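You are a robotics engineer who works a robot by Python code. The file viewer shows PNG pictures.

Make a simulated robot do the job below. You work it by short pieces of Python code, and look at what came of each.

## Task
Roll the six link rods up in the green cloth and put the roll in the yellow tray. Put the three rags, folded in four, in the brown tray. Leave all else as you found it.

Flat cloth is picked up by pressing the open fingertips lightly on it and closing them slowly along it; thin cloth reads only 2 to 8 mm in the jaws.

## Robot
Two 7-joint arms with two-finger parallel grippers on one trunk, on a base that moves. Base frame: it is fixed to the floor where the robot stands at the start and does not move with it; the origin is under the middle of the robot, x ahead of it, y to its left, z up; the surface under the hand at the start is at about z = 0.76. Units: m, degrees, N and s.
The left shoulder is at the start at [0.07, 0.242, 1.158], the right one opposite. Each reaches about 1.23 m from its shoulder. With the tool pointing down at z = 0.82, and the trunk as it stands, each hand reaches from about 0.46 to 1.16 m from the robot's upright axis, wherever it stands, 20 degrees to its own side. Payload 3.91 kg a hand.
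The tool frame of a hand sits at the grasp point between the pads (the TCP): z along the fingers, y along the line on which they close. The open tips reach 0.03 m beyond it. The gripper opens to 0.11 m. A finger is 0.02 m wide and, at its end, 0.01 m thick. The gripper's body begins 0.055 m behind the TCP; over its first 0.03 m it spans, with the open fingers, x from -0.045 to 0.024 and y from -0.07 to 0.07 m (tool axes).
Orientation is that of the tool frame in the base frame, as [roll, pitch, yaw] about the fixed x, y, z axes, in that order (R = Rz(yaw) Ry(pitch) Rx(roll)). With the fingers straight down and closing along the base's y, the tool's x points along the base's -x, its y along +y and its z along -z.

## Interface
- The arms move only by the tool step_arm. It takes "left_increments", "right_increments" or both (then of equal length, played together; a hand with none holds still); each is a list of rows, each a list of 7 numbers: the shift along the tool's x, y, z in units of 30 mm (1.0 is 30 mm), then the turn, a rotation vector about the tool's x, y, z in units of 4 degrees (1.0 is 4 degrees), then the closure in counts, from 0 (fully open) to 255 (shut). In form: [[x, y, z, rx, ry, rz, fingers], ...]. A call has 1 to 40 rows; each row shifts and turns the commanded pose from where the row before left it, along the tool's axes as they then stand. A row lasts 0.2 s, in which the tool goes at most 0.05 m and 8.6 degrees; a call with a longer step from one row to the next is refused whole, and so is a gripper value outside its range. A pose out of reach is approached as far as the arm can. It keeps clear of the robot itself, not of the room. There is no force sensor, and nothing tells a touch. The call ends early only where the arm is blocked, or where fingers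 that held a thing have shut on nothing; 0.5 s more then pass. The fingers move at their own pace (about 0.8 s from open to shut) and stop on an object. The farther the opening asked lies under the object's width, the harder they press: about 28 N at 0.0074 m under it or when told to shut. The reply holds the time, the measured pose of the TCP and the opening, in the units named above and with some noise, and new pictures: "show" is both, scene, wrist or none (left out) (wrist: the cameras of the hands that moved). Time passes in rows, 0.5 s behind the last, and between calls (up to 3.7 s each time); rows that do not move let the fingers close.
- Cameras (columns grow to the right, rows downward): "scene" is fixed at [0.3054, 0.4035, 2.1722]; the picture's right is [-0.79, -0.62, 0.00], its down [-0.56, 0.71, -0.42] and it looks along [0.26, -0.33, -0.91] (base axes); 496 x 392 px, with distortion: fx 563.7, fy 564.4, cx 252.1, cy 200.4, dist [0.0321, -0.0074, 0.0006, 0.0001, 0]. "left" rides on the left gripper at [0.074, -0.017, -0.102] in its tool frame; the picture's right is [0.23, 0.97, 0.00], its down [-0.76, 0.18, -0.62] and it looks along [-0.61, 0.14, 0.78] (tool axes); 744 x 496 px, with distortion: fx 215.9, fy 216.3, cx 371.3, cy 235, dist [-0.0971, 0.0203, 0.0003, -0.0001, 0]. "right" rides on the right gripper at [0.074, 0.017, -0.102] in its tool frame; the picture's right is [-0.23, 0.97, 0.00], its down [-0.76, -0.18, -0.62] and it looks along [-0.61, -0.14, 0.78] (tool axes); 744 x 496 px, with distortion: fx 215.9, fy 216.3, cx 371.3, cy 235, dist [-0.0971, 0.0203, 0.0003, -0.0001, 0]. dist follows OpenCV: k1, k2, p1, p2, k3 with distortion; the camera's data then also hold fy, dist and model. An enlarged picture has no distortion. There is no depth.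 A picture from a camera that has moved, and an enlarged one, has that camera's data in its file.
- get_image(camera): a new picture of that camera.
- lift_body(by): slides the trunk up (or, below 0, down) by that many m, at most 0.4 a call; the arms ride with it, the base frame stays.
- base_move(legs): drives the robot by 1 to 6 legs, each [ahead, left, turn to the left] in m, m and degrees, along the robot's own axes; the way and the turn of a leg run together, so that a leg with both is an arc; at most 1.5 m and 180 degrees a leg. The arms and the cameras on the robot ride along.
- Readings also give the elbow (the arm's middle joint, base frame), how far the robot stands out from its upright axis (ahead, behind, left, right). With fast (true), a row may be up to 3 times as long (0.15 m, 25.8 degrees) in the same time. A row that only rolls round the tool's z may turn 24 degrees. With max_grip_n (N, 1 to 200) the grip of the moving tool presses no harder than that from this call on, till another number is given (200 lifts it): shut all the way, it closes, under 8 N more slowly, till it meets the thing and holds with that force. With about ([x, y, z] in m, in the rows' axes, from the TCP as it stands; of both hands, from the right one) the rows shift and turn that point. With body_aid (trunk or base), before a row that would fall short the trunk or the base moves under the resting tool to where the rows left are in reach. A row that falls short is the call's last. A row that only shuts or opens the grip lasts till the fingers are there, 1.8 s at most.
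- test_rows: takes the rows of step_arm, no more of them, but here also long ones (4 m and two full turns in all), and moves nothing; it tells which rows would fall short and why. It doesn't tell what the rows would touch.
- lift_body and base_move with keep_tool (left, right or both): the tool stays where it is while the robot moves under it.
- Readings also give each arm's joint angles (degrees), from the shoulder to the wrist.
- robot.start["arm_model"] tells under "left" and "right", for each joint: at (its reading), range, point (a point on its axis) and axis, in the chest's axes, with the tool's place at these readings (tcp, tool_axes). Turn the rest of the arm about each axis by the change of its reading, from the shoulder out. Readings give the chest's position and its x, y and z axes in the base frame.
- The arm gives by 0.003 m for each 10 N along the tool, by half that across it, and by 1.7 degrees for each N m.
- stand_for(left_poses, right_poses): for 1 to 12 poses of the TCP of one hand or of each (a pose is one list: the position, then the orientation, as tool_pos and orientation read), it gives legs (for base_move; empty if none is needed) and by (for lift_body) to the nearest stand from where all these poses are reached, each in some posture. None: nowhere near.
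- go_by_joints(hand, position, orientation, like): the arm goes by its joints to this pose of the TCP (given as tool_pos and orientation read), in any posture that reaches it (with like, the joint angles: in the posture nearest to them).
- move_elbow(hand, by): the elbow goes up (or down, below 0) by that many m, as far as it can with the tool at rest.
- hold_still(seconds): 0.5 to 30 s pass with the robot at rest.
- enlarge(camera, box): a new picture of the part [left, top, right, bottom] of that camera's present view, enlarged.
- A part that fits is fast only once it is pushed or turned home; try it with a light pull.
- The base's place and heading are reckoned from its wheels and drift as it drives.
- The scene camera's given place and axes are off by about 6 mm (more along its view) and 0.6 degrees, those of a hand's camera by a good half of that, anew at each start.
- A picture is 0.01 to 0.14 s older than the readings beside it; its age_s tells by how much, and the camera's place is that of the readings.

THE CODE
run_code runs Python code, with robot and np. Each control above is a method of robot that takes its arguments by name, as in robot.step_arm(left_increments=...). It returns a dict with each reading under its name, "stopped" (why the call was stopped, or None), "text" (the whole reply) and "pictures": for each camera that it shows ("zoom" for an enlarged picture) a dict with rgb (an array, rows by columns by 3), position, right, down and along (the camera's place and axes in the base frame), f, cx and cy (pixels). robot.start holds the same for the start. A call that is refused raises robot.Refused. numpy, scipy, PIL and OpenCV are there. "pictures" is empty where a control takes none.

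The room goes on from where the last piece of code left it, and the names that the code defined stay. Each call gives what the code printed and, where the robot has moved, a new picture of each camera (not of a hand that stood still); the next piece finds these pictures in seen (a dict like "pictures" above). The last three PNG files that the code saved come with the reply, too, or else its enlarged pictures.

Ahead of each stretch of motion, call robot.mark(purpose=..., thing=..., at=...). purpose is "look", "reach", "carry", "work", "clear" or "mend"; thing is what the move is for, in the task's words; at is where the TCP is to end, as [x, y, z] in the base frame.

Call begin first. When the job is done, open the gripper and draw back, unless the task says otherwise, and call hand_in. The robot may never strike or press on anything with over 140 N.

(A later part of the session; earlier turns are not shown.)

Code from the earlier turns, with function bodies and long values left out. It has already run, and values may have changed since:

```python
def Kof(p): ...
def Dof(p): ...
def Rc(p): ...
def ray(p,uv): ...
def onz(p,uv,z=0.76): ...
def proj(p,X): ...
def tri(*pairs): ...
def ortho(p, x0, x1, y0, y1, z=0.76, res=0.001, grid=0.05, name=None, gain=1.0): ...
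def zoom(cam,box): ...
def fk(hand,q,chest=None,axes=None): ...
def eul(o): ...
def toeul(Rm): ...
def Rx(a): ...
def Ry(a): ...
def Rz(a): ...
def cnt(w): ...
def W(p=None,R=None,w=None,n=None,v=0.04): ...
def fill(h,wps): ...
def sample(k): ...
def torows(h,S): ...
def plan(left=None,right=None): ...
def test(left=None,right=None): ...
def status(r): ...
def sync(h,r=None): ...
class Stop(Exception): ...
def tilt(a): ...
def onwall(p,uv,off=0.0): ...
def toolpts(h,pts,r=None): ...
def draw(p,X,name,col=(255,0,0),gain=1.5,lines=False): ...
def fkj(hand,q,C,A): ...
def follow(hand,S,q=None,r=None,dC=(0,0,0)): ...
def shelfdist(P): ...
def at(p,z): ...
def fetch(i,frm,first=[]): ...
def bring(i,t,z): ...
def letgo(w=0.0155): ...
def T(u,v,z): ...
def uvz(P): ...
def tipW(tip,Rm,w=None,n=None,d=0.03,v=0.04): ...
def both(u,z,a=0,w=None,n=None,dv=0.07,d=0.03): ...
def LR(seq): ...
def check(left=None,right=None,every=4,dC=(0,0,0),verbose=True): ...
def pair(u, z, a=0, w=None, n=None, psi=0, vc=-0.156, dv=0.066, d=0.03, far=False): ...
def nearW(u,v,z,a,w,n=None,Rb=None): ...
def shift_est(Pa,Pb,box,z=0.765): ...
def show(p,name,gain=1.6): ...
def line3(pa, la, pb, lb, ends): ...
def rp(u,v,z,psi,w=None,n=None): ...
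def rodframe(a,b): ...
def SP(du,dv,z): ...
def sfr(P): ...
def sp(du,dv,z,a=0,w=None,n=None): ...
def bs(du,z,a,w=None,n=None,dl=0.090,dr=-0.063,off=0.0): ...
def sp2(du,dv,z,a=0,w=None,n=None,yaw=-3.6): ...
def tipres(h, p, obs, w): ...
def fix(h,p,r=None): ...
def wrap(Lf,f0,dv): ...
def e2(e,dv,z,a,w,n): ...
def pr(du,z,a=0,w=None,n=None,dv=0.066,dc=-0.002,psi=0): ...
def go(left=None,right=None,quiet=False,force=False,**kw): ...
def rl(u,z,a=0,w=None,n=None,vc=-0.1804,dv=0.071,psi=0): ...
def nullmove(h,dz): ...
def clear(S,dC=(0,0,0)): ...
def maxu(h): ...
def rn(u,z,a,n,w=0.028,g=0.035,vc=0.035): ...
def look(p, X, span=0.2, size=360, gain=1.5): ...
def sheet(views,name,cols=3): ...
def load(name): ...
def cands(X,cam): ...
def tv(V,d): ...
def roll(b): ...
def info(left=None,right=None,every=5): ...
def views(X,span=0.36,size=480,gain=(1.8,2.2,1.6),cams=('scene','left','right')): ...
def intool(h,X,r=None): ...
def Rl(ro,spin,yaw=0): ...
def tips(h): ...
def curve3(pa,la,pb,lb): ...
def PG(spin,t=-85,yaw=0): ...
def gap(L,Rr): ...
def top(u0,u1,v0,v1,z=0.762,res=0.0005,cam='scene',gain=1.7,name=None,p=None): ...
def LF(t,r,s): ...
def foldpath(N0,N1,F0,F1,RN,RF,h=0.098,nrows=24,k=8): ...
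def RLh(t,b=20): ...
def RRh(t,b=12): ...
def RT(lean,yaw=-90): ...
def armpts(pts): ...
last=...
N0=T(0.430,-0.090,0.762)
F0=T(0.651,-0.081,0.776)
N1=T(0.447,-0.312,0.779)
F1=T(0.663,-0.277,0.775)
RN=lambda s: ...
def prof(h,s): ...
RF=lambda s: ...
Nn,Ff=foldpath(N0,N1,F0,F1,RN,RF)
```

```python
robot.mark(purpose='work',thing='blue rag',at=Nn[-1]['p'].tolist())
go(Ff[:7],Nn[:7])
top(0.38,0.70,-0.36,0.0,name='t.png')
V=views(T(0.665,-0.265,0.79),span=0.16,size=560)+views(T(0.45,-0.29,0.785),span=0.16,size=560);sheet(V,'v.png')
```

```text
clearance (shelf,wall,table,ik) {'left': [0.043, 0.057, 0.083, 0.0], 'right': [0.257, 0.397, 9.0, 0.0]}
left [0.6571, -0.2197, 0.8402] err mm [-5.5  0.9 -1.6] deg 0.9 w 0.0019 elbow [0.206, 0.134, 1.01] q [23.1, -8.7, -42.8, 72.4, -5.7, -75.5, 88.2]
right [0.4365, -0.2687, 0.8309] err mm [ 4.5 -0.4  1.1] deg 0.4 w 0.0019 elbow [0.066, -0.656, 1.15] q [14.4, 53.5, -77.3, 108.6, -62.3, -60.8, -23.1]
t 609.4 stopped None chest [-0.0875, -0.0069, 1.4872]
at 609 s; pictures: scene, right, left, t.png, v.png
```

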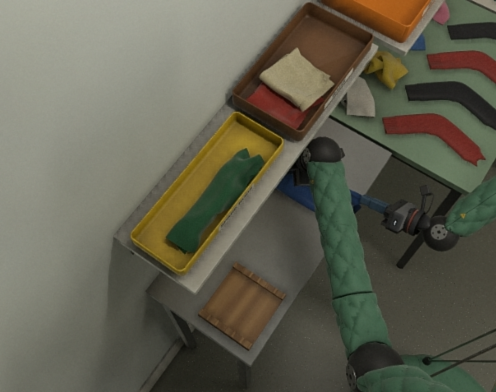

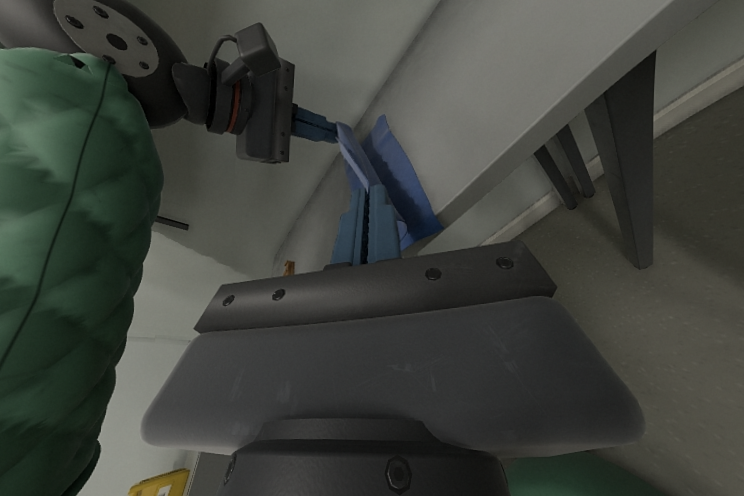

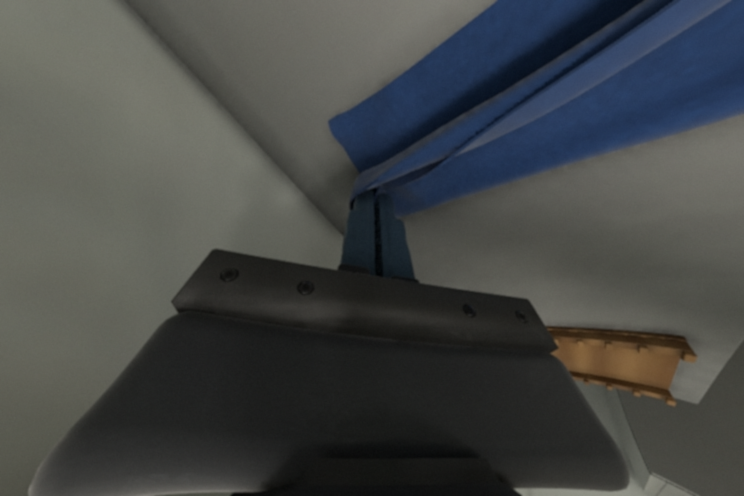

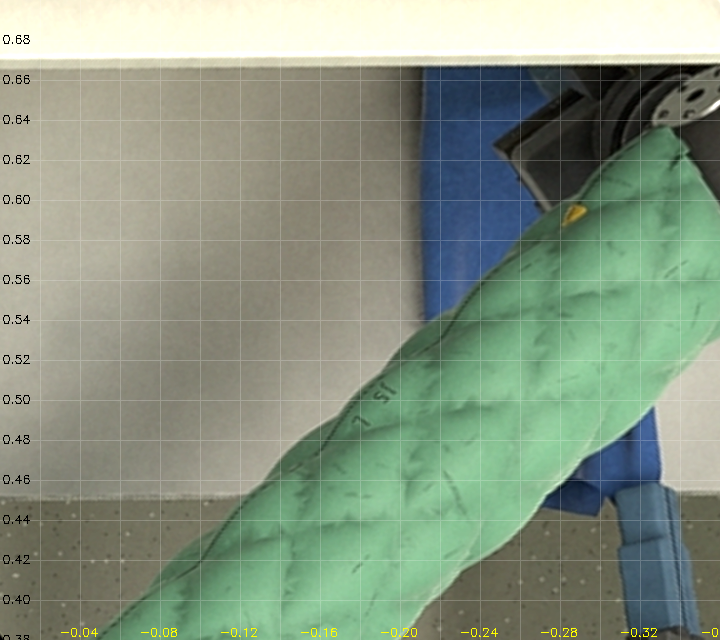

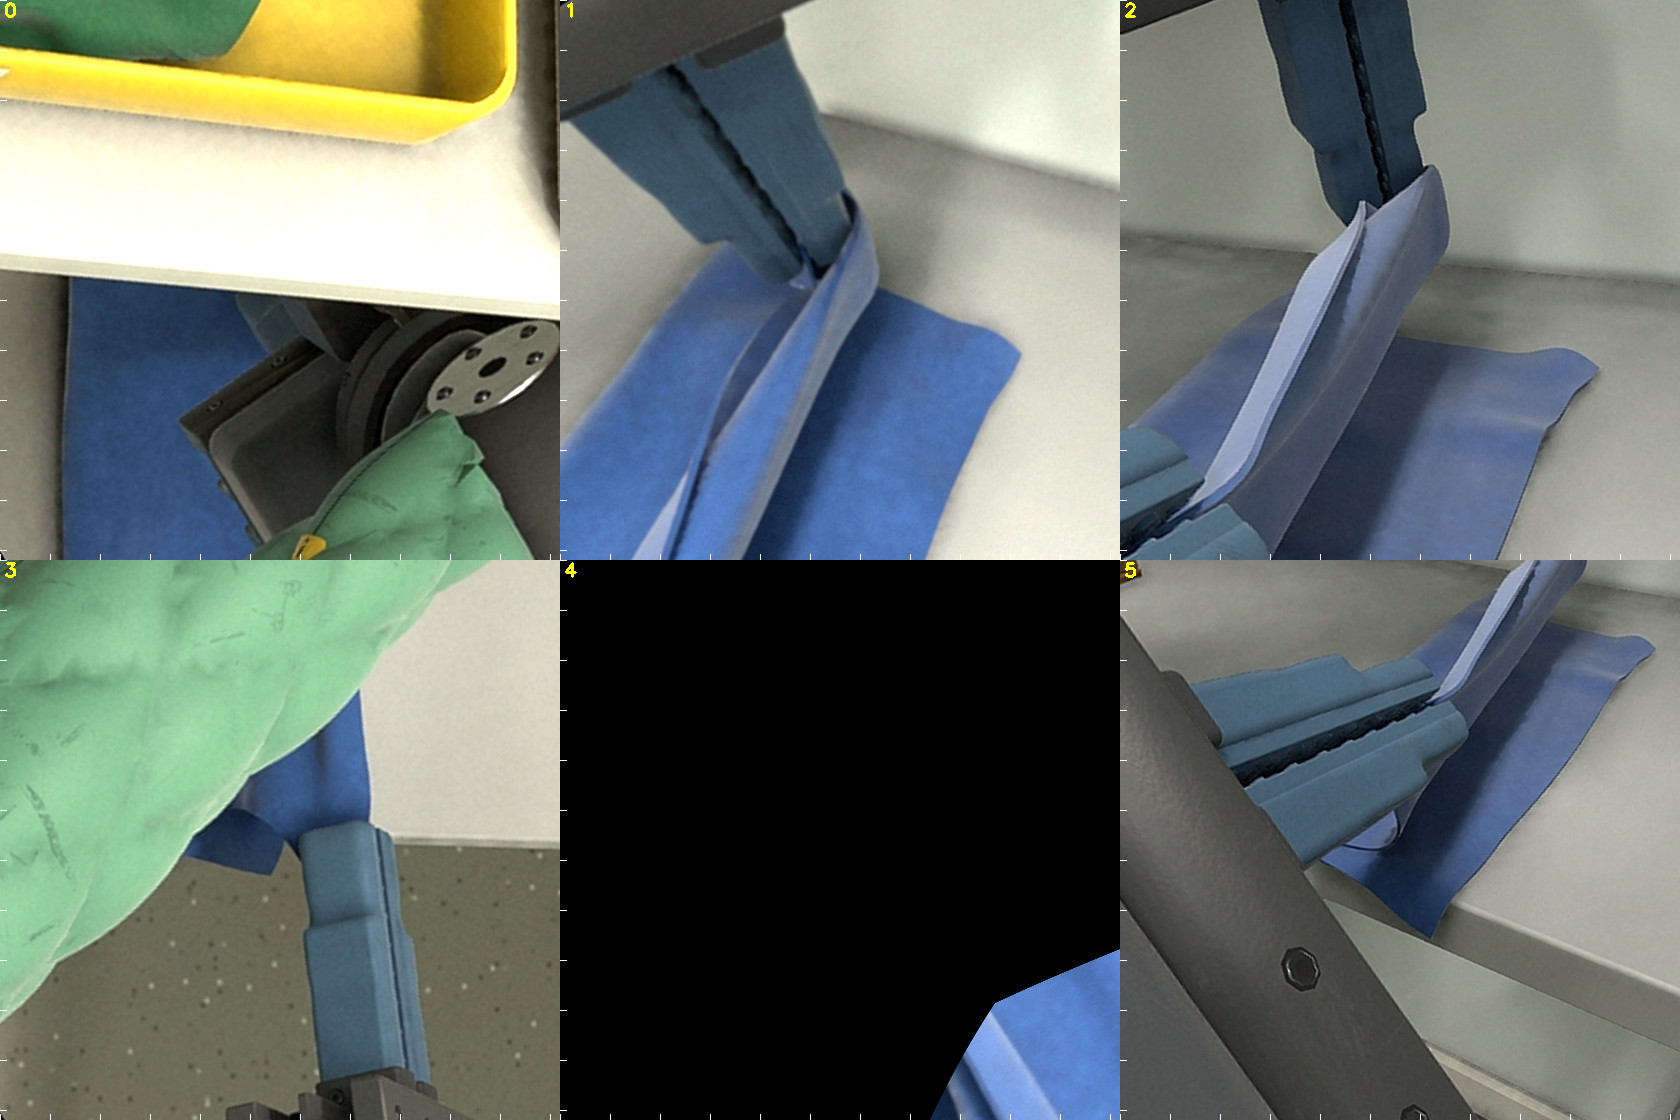

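```python
X,e=tv(V,{1:(460,354),2:(478,368)});print('FR',uvz(X).round(4),e)
X,e=tv(V,{1:(287,190),2:(311,166)});print('wrap top',uvz(X).round(4),e)
print('NR',uvz(onz(V[5],[(312,378)],0.75)).round(3),uvz(onz(V[5],[(325,350)],0.762)).round(3))
print(uvz(tips('left')).round(4),uvz(tips('right')).round(4))
A=views(T(0.655,-0.255,0.81),span=0.10,size=800,cams=('left','right'))+views(T(0.58,-0.25,0.79),span=0.30,size=800,cams=('left','right'));sheet(A,'v.png',cols=2)
top(0.50,0.72,-0.36,-0.12,cam='left',name='t.png',gain=2.2)
```

```text
FR [ 0.6835 -0.3197  0.7616] [0.8, 0.8]
wrap top [ 0.663  -0.2711  0.8249] [3.3, 3.3]
NR [[ 0.449 -0.302  0.75 ]] [[ 0.452 -0.305  0.762]]
[ 0.6561 -0.258   0.8129] [ 0.45   -0.2926  0.8238]
at 609 s; pictures: v.png, t.png
```

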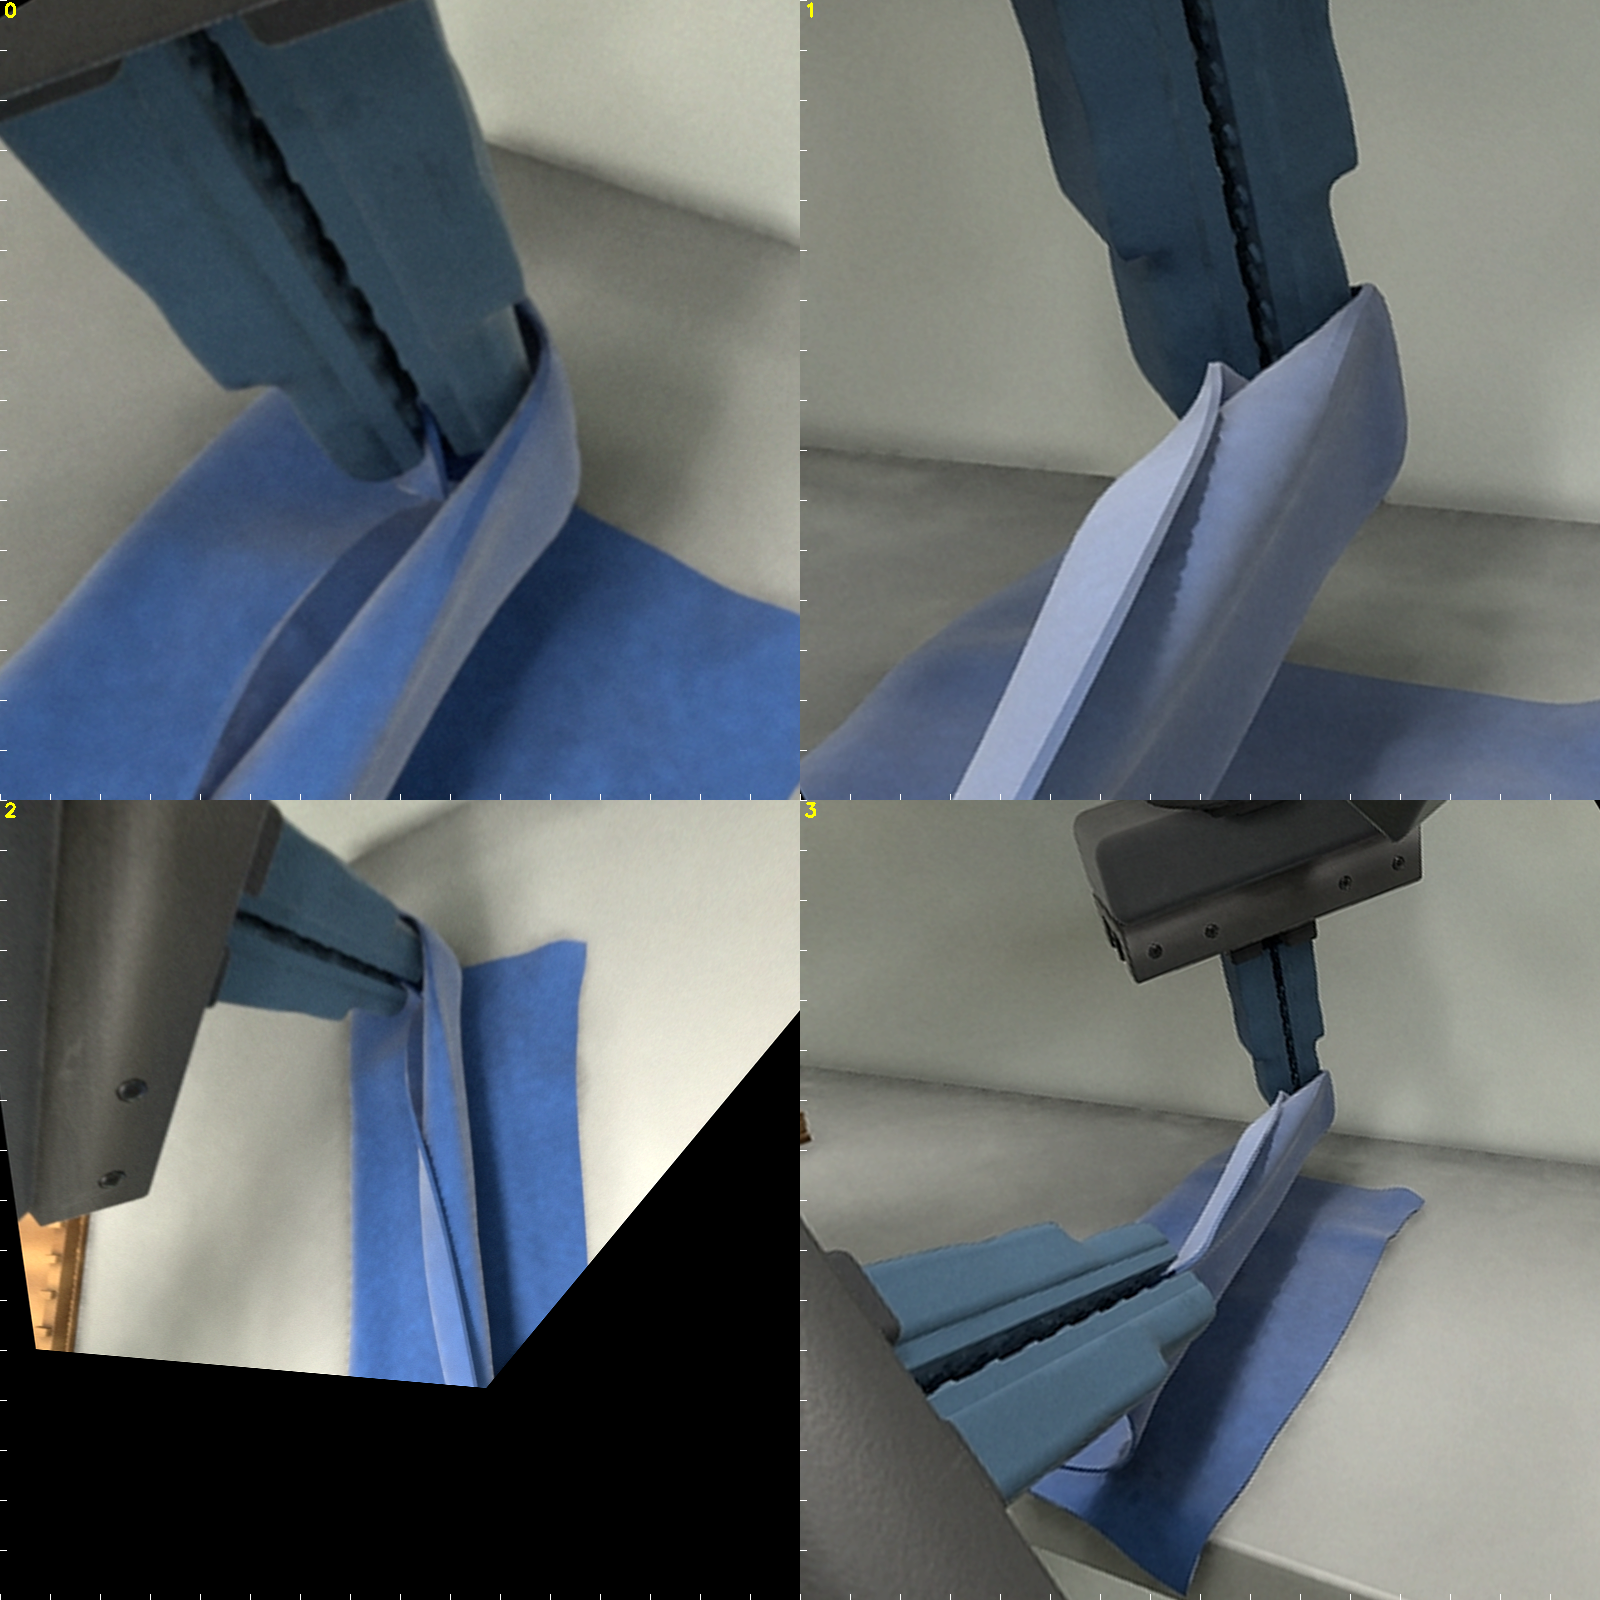

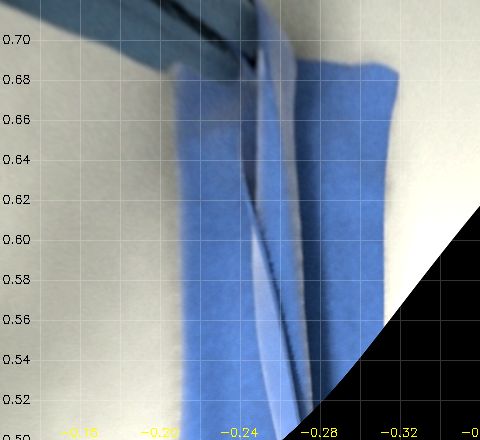

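```python
for t,r,s in ((-5,-40,-160),(-10,-40,-160),(0,-45,-160),(-5,-45,-140),(-12,-30,-160),(5,-50,-165)):
    LA=[tipW(T(0.642,-0.245,0.835),LF((t-25)/2,r/2,(s-131)/2),0,n=4),tipW(T(0.640,-0.205,0.868),LF(t,r,s),0,n=4)]
    RA=[tipW(T(0.452,-0.265,0.85),PG(-65,-76),0,n=4),tipW(T(0.452,-0.205,0.875),PG(-90,-74),0,n=4)]
    S=plan(LA,RA);o=follow('left',S['left'])[-1];print((t,r,s),len(S['left']),{h:np.round(v[:4],3).tolist() for h,v in clear(S).items()},o[0].round(0),uvz(o[1]).round(2),uvz(o[2]).round(2))
```

```text
(-5, -40, -160) 8 {'left': [0.037, 0.06, 0.107, 0.0], 'right': [0.246, 0.394, 9.0, 0.0]} [ 16. -10. -17.  81.  31. -80.  90.] [0.16 0.12 0.99] [ 0.63 -0.06  1.04]
(-10, -40, -160) 8 {'left': [0.039, 0.065, 0.106, 0.0], 'right': [0.246, 0.394, 9.0, 0.0]} [ 15.  -8. -19.  83.  31. -76.  89.] [0.15 0.14 0.98] [ 0.61 -0.06  1.03]
(0, -45, -160) 8 {'left': [0.041, 0.055, 0.108, 0.0], 'right': [0.246, 0.394, 9.0, 0.0]} [ 17. -11. -14.  79.  37. -82.  89.] [0.17 0.12 0.99] [ 0.64 -0.05  1.02]
(-5, -45, -140) 8 {'left': [0.044, 0.06, 0.107, 0.0], 'right': [0.246, 0.394, 9.0, 0.0]} [ 17.  -5. -22.  81.  42. -75.  72.] [0.18 0.17 0.99] [ 0.63 -0.05  1.02]
(-12, -30, -160) 8 {'left': [0.021, 0.07, 0.107, 0.0], 'right': [0.246, 0.394, 9.0, 0.0]} [ 16.  -9. -22.  84.  20. -79.  94.] [0.16 0.13 0.99] [ 0.6  -0.09  1.05]
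(5, -50, -165) 9 {'left': [0.044, 0.05, 0.109, 0.0], 'right': [0.246, 0.394, 9.0, 0.0]} [ 17. -13.  -9.  76.  40. -85.  93.] [0.17 0.1  1.  ] [ 0.65 -0.04  1.01]
at 609 s; pictures: none, as the robot has not moved
```

```python
t,r,s=0,-45,-160
LA=[tipW(T(0.642,-0.245,0.835),LF((t-25)/2,r/2-3,(s-131)/2),0,n=4),tipW(T(0.640,-0.205,0.868),LF(t,r,s),0,n=4)]
RA=[tipW(T(0.452,-0.265,0.85),PG(-65,-76),0,n=4),tipW(T(0.452,-0.205,0.875),PG(-90,-74),0,n=4)]
test(LA,RA)
robot.mark(purpose='mend',thing='blue rag',at=LA[-1]['p'].tolist())
go(LA,RA)
top(0.38,0.70,-0.36,0.0,name='t.png')
A=views(T(0.64,-0.21,0.85),span=0.14,size=700,cams=('left','right'))+views(T(0.57,-0.22,0.81),span=0.34,size=700,cams=('left','right'));sheet(A,'v.png',cols=2)
```

```text
8 rows: every row is in reach
clearance (shelf,wall,table,ik) {'left': [0.045, 0.055, 0.107, 0.0], 'right': [0.246, 0.394, 9.0, 0.0]}
left [0.6474, -0.1456, 0.8892] err mm [-1.9  2.2 -0. ] deg 0.4 w 0.0019 elbow [0.164, 0.159, 0.988] q [17.1, -7.5, -18.3, 80.5, 39.8, -80.8, 92.9]
right [0.4347, -0.1806, 0.8834] err mm [0.8 0.5 0.1] deg 0.3 w 0.0019 elbow [0.116, -0.629, 1.136] q [21.9, 49.2, -84.4, 115.8, -52.8, -69.1, -74.9]
t 611.5 stopped None chest [-0.0871, -0.0042, 1.4876]
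at 612 s; pictures: scene, right, left, t.png, v.png
```

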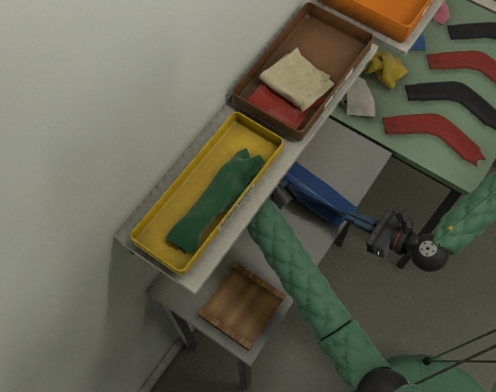

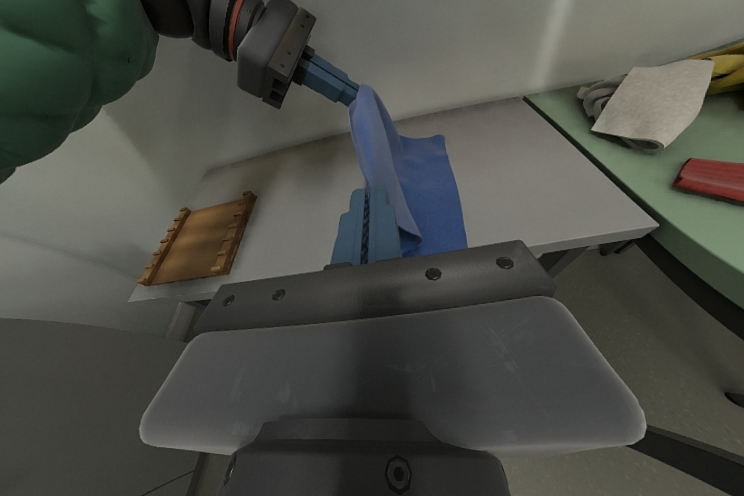

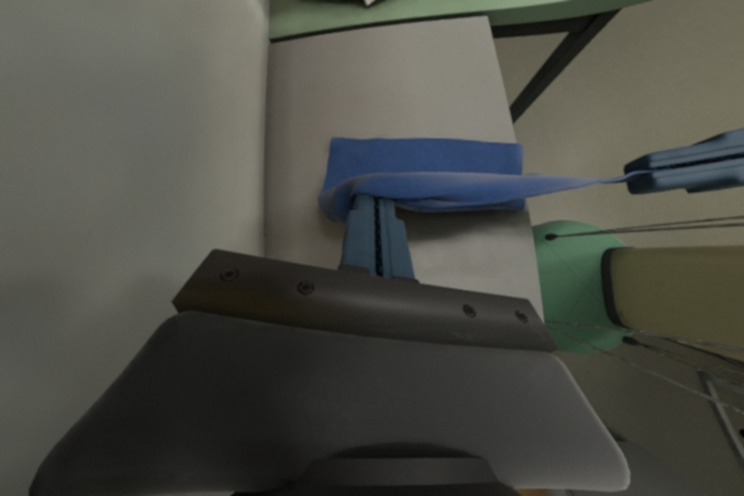

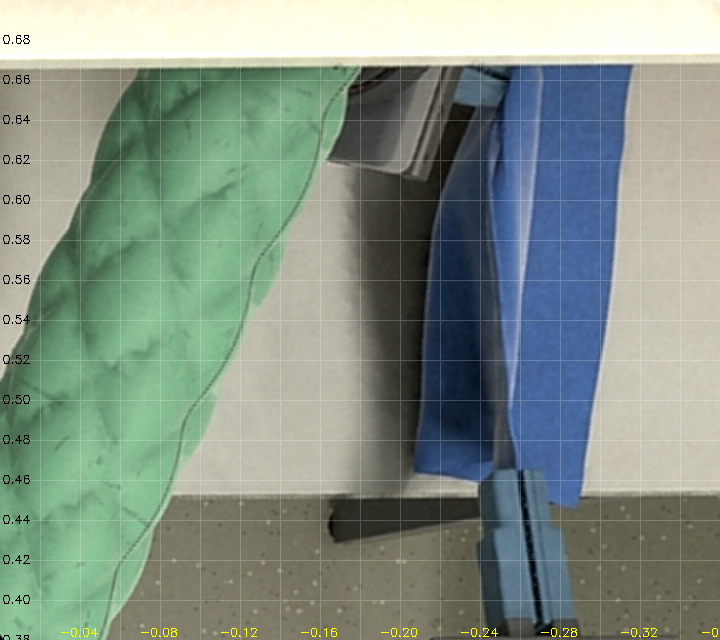

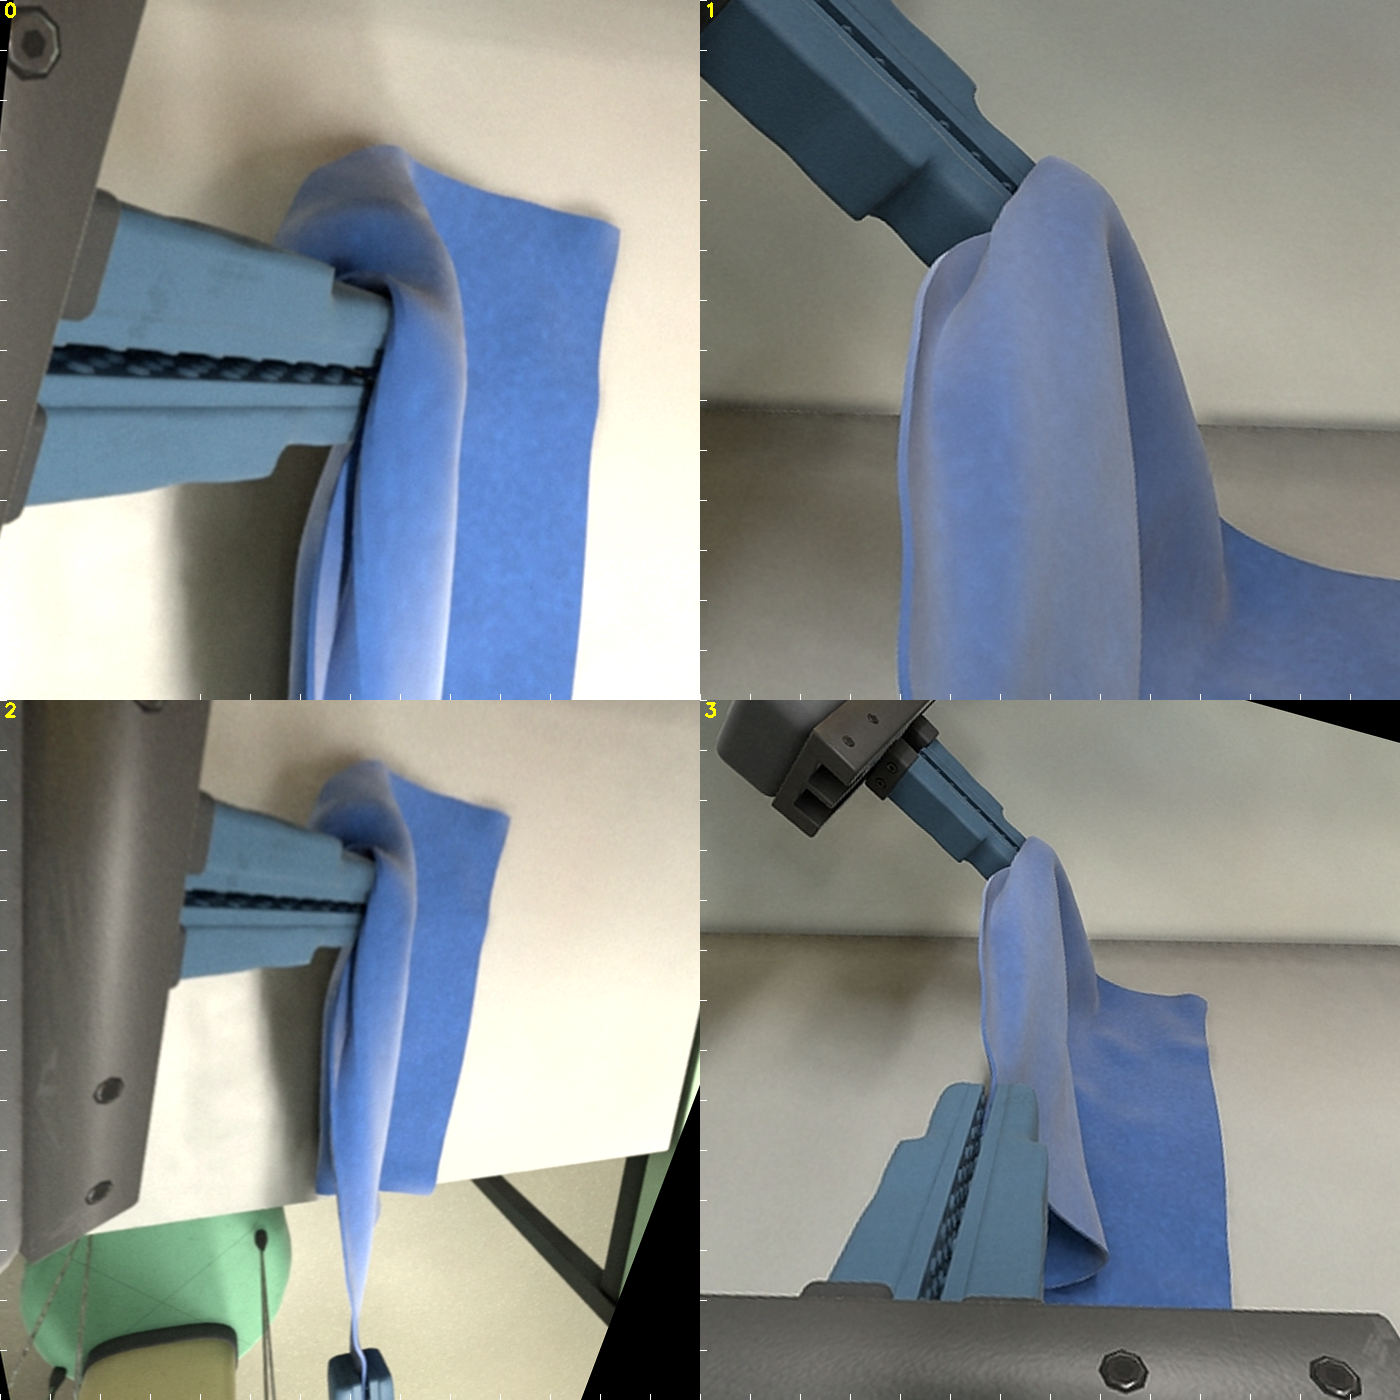

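```python
LB=[tipW(T(0.628,-0.165,0.872),LF(0,-44,-115),0,n=7),tipW(T(0.618,-0.118,0.856),LF(0,-40,-60),0,n=8)]
RB=[tipW(T(0.442,-0.165,0.880),PG(-108,-77),0,n=7),tipW(T(0.428,-0.118,0.858),PG(-128,-80),0,n=8)]
info(LB,RB,every=4);test(LB,RB);print(gap(LB,RB))
```

```text
left rows 15 clear [0.044, 0.055, 0.114, 0.0]
   0 [ 0.638 -0.178  0.891] el [0.18 0.16 0.99] wr [ 0.64 -0.04  1.03] q [ 18.  -6. -19.  80.  42. -80.  87.] e 0.000
   4 [ 0.631 -0.155  0.893] el [0.19 0.21 0.99] wr [ 0.63 -0.02  1.03] q [ 18.  -1. -24.  82.  46. -78.  65.] e 0.000
   8 [ 0.625 -0.133  0.892] el [0.2  0.25 0.99] wr [ 0.63 -0.    1.03] q [ 19.   5. -29.  84.  51. -76.  41.] e 0.000
   12 [ 0.62  -0.11   0.885] el [0.21 0.3  1.  ] wr [0.62 0.01 1.03] q [ 21.  10. -34.  86.  54. -73.  17.] e 0.000
   14 [ 0.618 -0.099  0.879] el [0.22 0.32 1.01] wr [0.62 0.02 1.02] q [ 21.  13. -37.  86.  55. -72.   5.] e 0.000
right rows 15 clear [0.248, 0.4, 9.0, 0.0]
   0 [ 0.422 -0.199  0.885] el [ 0.09 -0.63  1.13] wr [ 0.24 -0.2   0.94] q [ 22.  49. -85. 115. -52. -69. -78.] e 0.000
   4 [ 0.416 -0.177  0.887] el [ 0.1  -0.62  1.12] wr [ 0.23 -0.18  0.93] q [ 23.  46. -87. 115. -54. -72. -88.] e 0.000
   8 [ 0.409 -0.153  0.885] el [ 0.11 -0.6   1.11] wr [ 0.22 -0.15  0.93] q [ 24.  44. -89. 114. -56. -75. -98.] e 0.000
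   12 [ 0.402 -0.13   0.872] el [ 0.12 -0.58  1.09] wr [ 0.22 -0.13  0.91] q [  24.   41.  -92.  112.  -58.  -77. -107.] e 0.000
   14 [ 0.398 -0.118  0.863] el [ 0.12 -0.57  1.09] wr [ 0.21 -0.12  0.9 ] q [  25.   40.  -93.  110.  -59.  -78. -111.] e 0.000
15 rows: every row is in reach
[0.188, 0.187, 0.187, 0.186, 0.186, 0.186, 0.186, 0.186, 0.186, 0.187, 0.187, 0.188, 0.188, 0.189, 0.19]
at 612 s; pictures: scene
```

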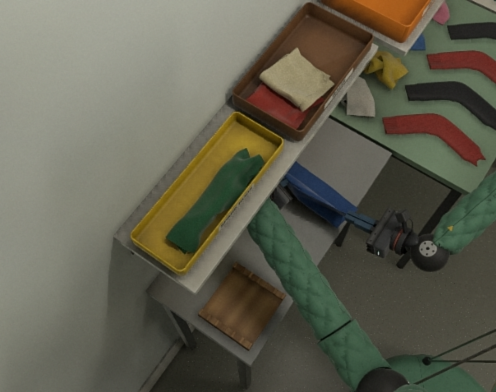

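```python
robot.mark(purpose='mend',thing='blue rag',at=LB[-1]['p'].tolist())
go(LB,RB)
top(0.38,0.70,-0.36,0.0,name='t.png')
A=views(T(0.618,-0.125,0.845),span=0.14,size=700,cams=('left','right'))+views(T(0.55,-0.18,0.80),span=0.36,size=700,cams=('left','right'));sheet(A,'v.png',cols=2)
```

```text
clearance (shelf,wall,table,ik) {'left': [0.044, 0.055, 0.114, 0.0], 'right': [0.248, 0.4, 9.0, 0.0]}
left [0.6206, -0.0622, 0.8788] err mm [-1.9  1.9 -0.2] deg 0.7 w 0.0019 elbow [0.193, 0.34, 1.002] q [21.1, 12.9, -37.1, 87.7, 53.8, -72.2, 6.3]
right [0.4042, -0.0952, 0.8624] err mm [-0.2  0.4 -0.8] deg 0.6 w 0.0019 elbow [0.147, -0.563, 1.086] q [23.9, 40.0, -92.4, 110.9, -60.4, -78.7, -111.2]
t 615.1 stopped None chest [-0.087, -0.0016, 1.4868]
at 615 s; pictures: scene, right, left, t.png, v.png
```

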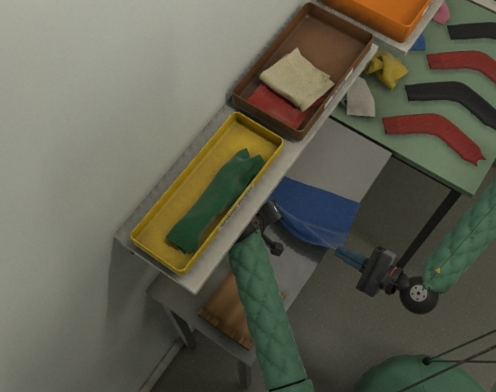

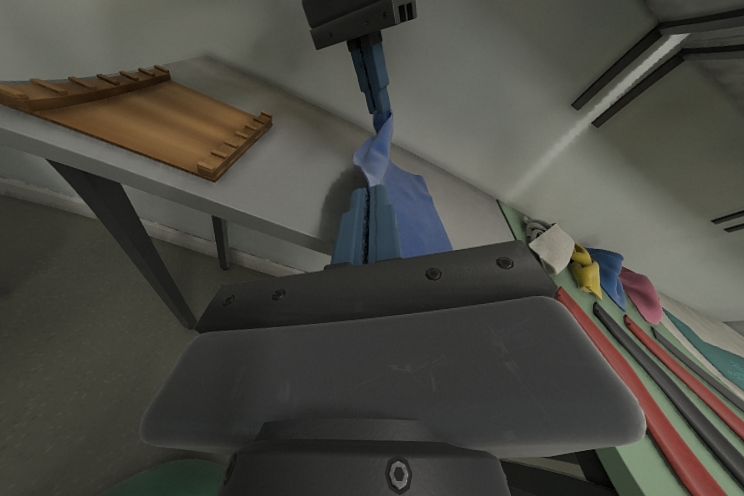

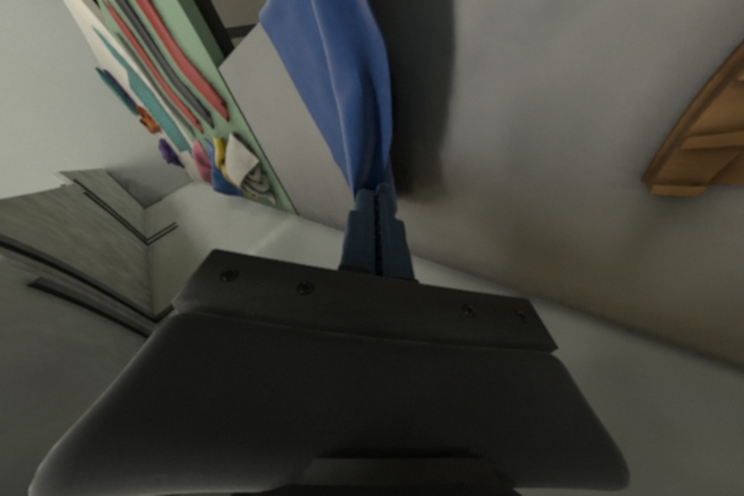

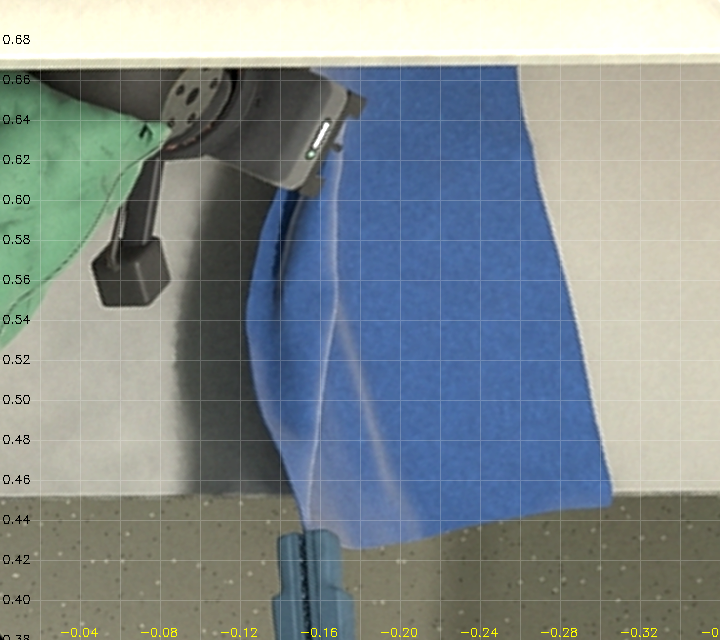

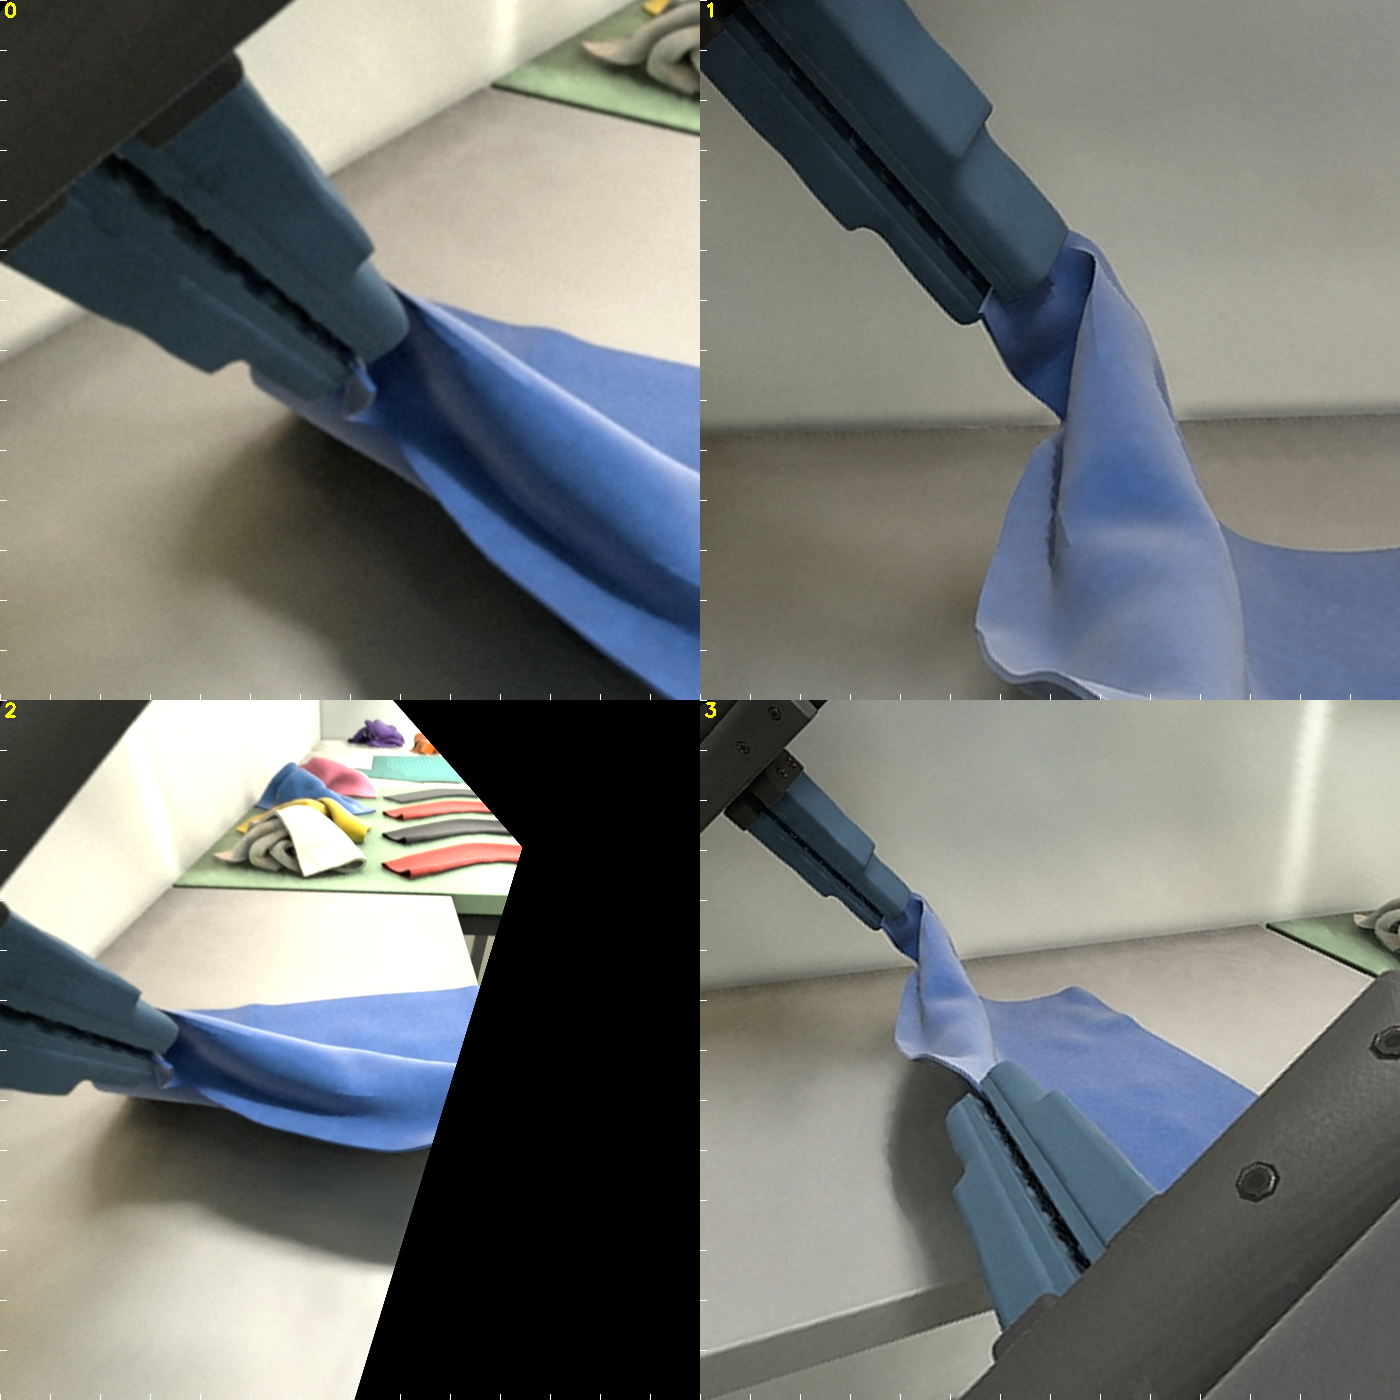

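```python
LC=[tipW(T(0.612,-0.120,0.858),LF(0,-38,-100),0,n=7),tipW(T(0.614,-0.150,0.858),LF(0,-36,-160),0,n=9)]
RC=[tipW(T(0.428,-0.092,0.852),PG(-130,-80),0,n=7),tipW(T(0.436,-0.160,0.862),PG(-90,-78),0,n=9)]
res=clear(plan(LC,RC));print({h:np.round(v[:4],3).tolist() for h,v in res.items()},gap(LC,RC));assert res['left'][0]>0.03
robot.mark(purpose='work',thing='blue rag',at=LC[-1]['p'].tolist())
go(LC,RC)
top(0.38,0.70,-0.36,0.0,name='t.png')
A=views(T(0.618,-0.15,0.845),span=0.14,size=700,cams=('left','right'))+views(T(0.55,-0.18,0.80),span=0.36,size=700,cams=('left','right'));sheet(A,'v.png',cols=2)
```

```text
{'left': [0.039, 0.08, 0.115, 0.0], 'right': [0.278, 0.418, 9.0, 0.0]} [0.189, 0.188, 0.188, 0.187, 0.187, 0.186, 0.186, 0.186, 0.186, 0.185, 0.184, 0.182, 0.181, 0.18, 0.179, 0.178]
clearance (shelf,wall,table,ik) {'left': [0.039, 0.08, 0.115, 0.0], 'right': [0.278, 0.418, 9.0, 0.0]}
left [0.6202, -0.0958, 0.8827] err mm [-0.2  2.1  0.4] deg 0.6 w 0.0019 elbow [0.1421, 0.191, 0.9751] q [14.5, -4.1, -19.7, 86.9, 33.4, -86.1, 96.4]
right [0.4145, -0.1372, 0.8676] err mm [-0.5 -0.1 -0.6] deg 0.6 w 0.0019 elbow [0.115, -0.595, 1.101] q [20.0, 44.3, -85.8, 112.8, -59.2, -72.5, -74.6]
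t 619.6 stopped None chest [-0.0878, -0.0043, 1.4871]
at 620 s; pictures: scene, right, left, t.png, v.png
```

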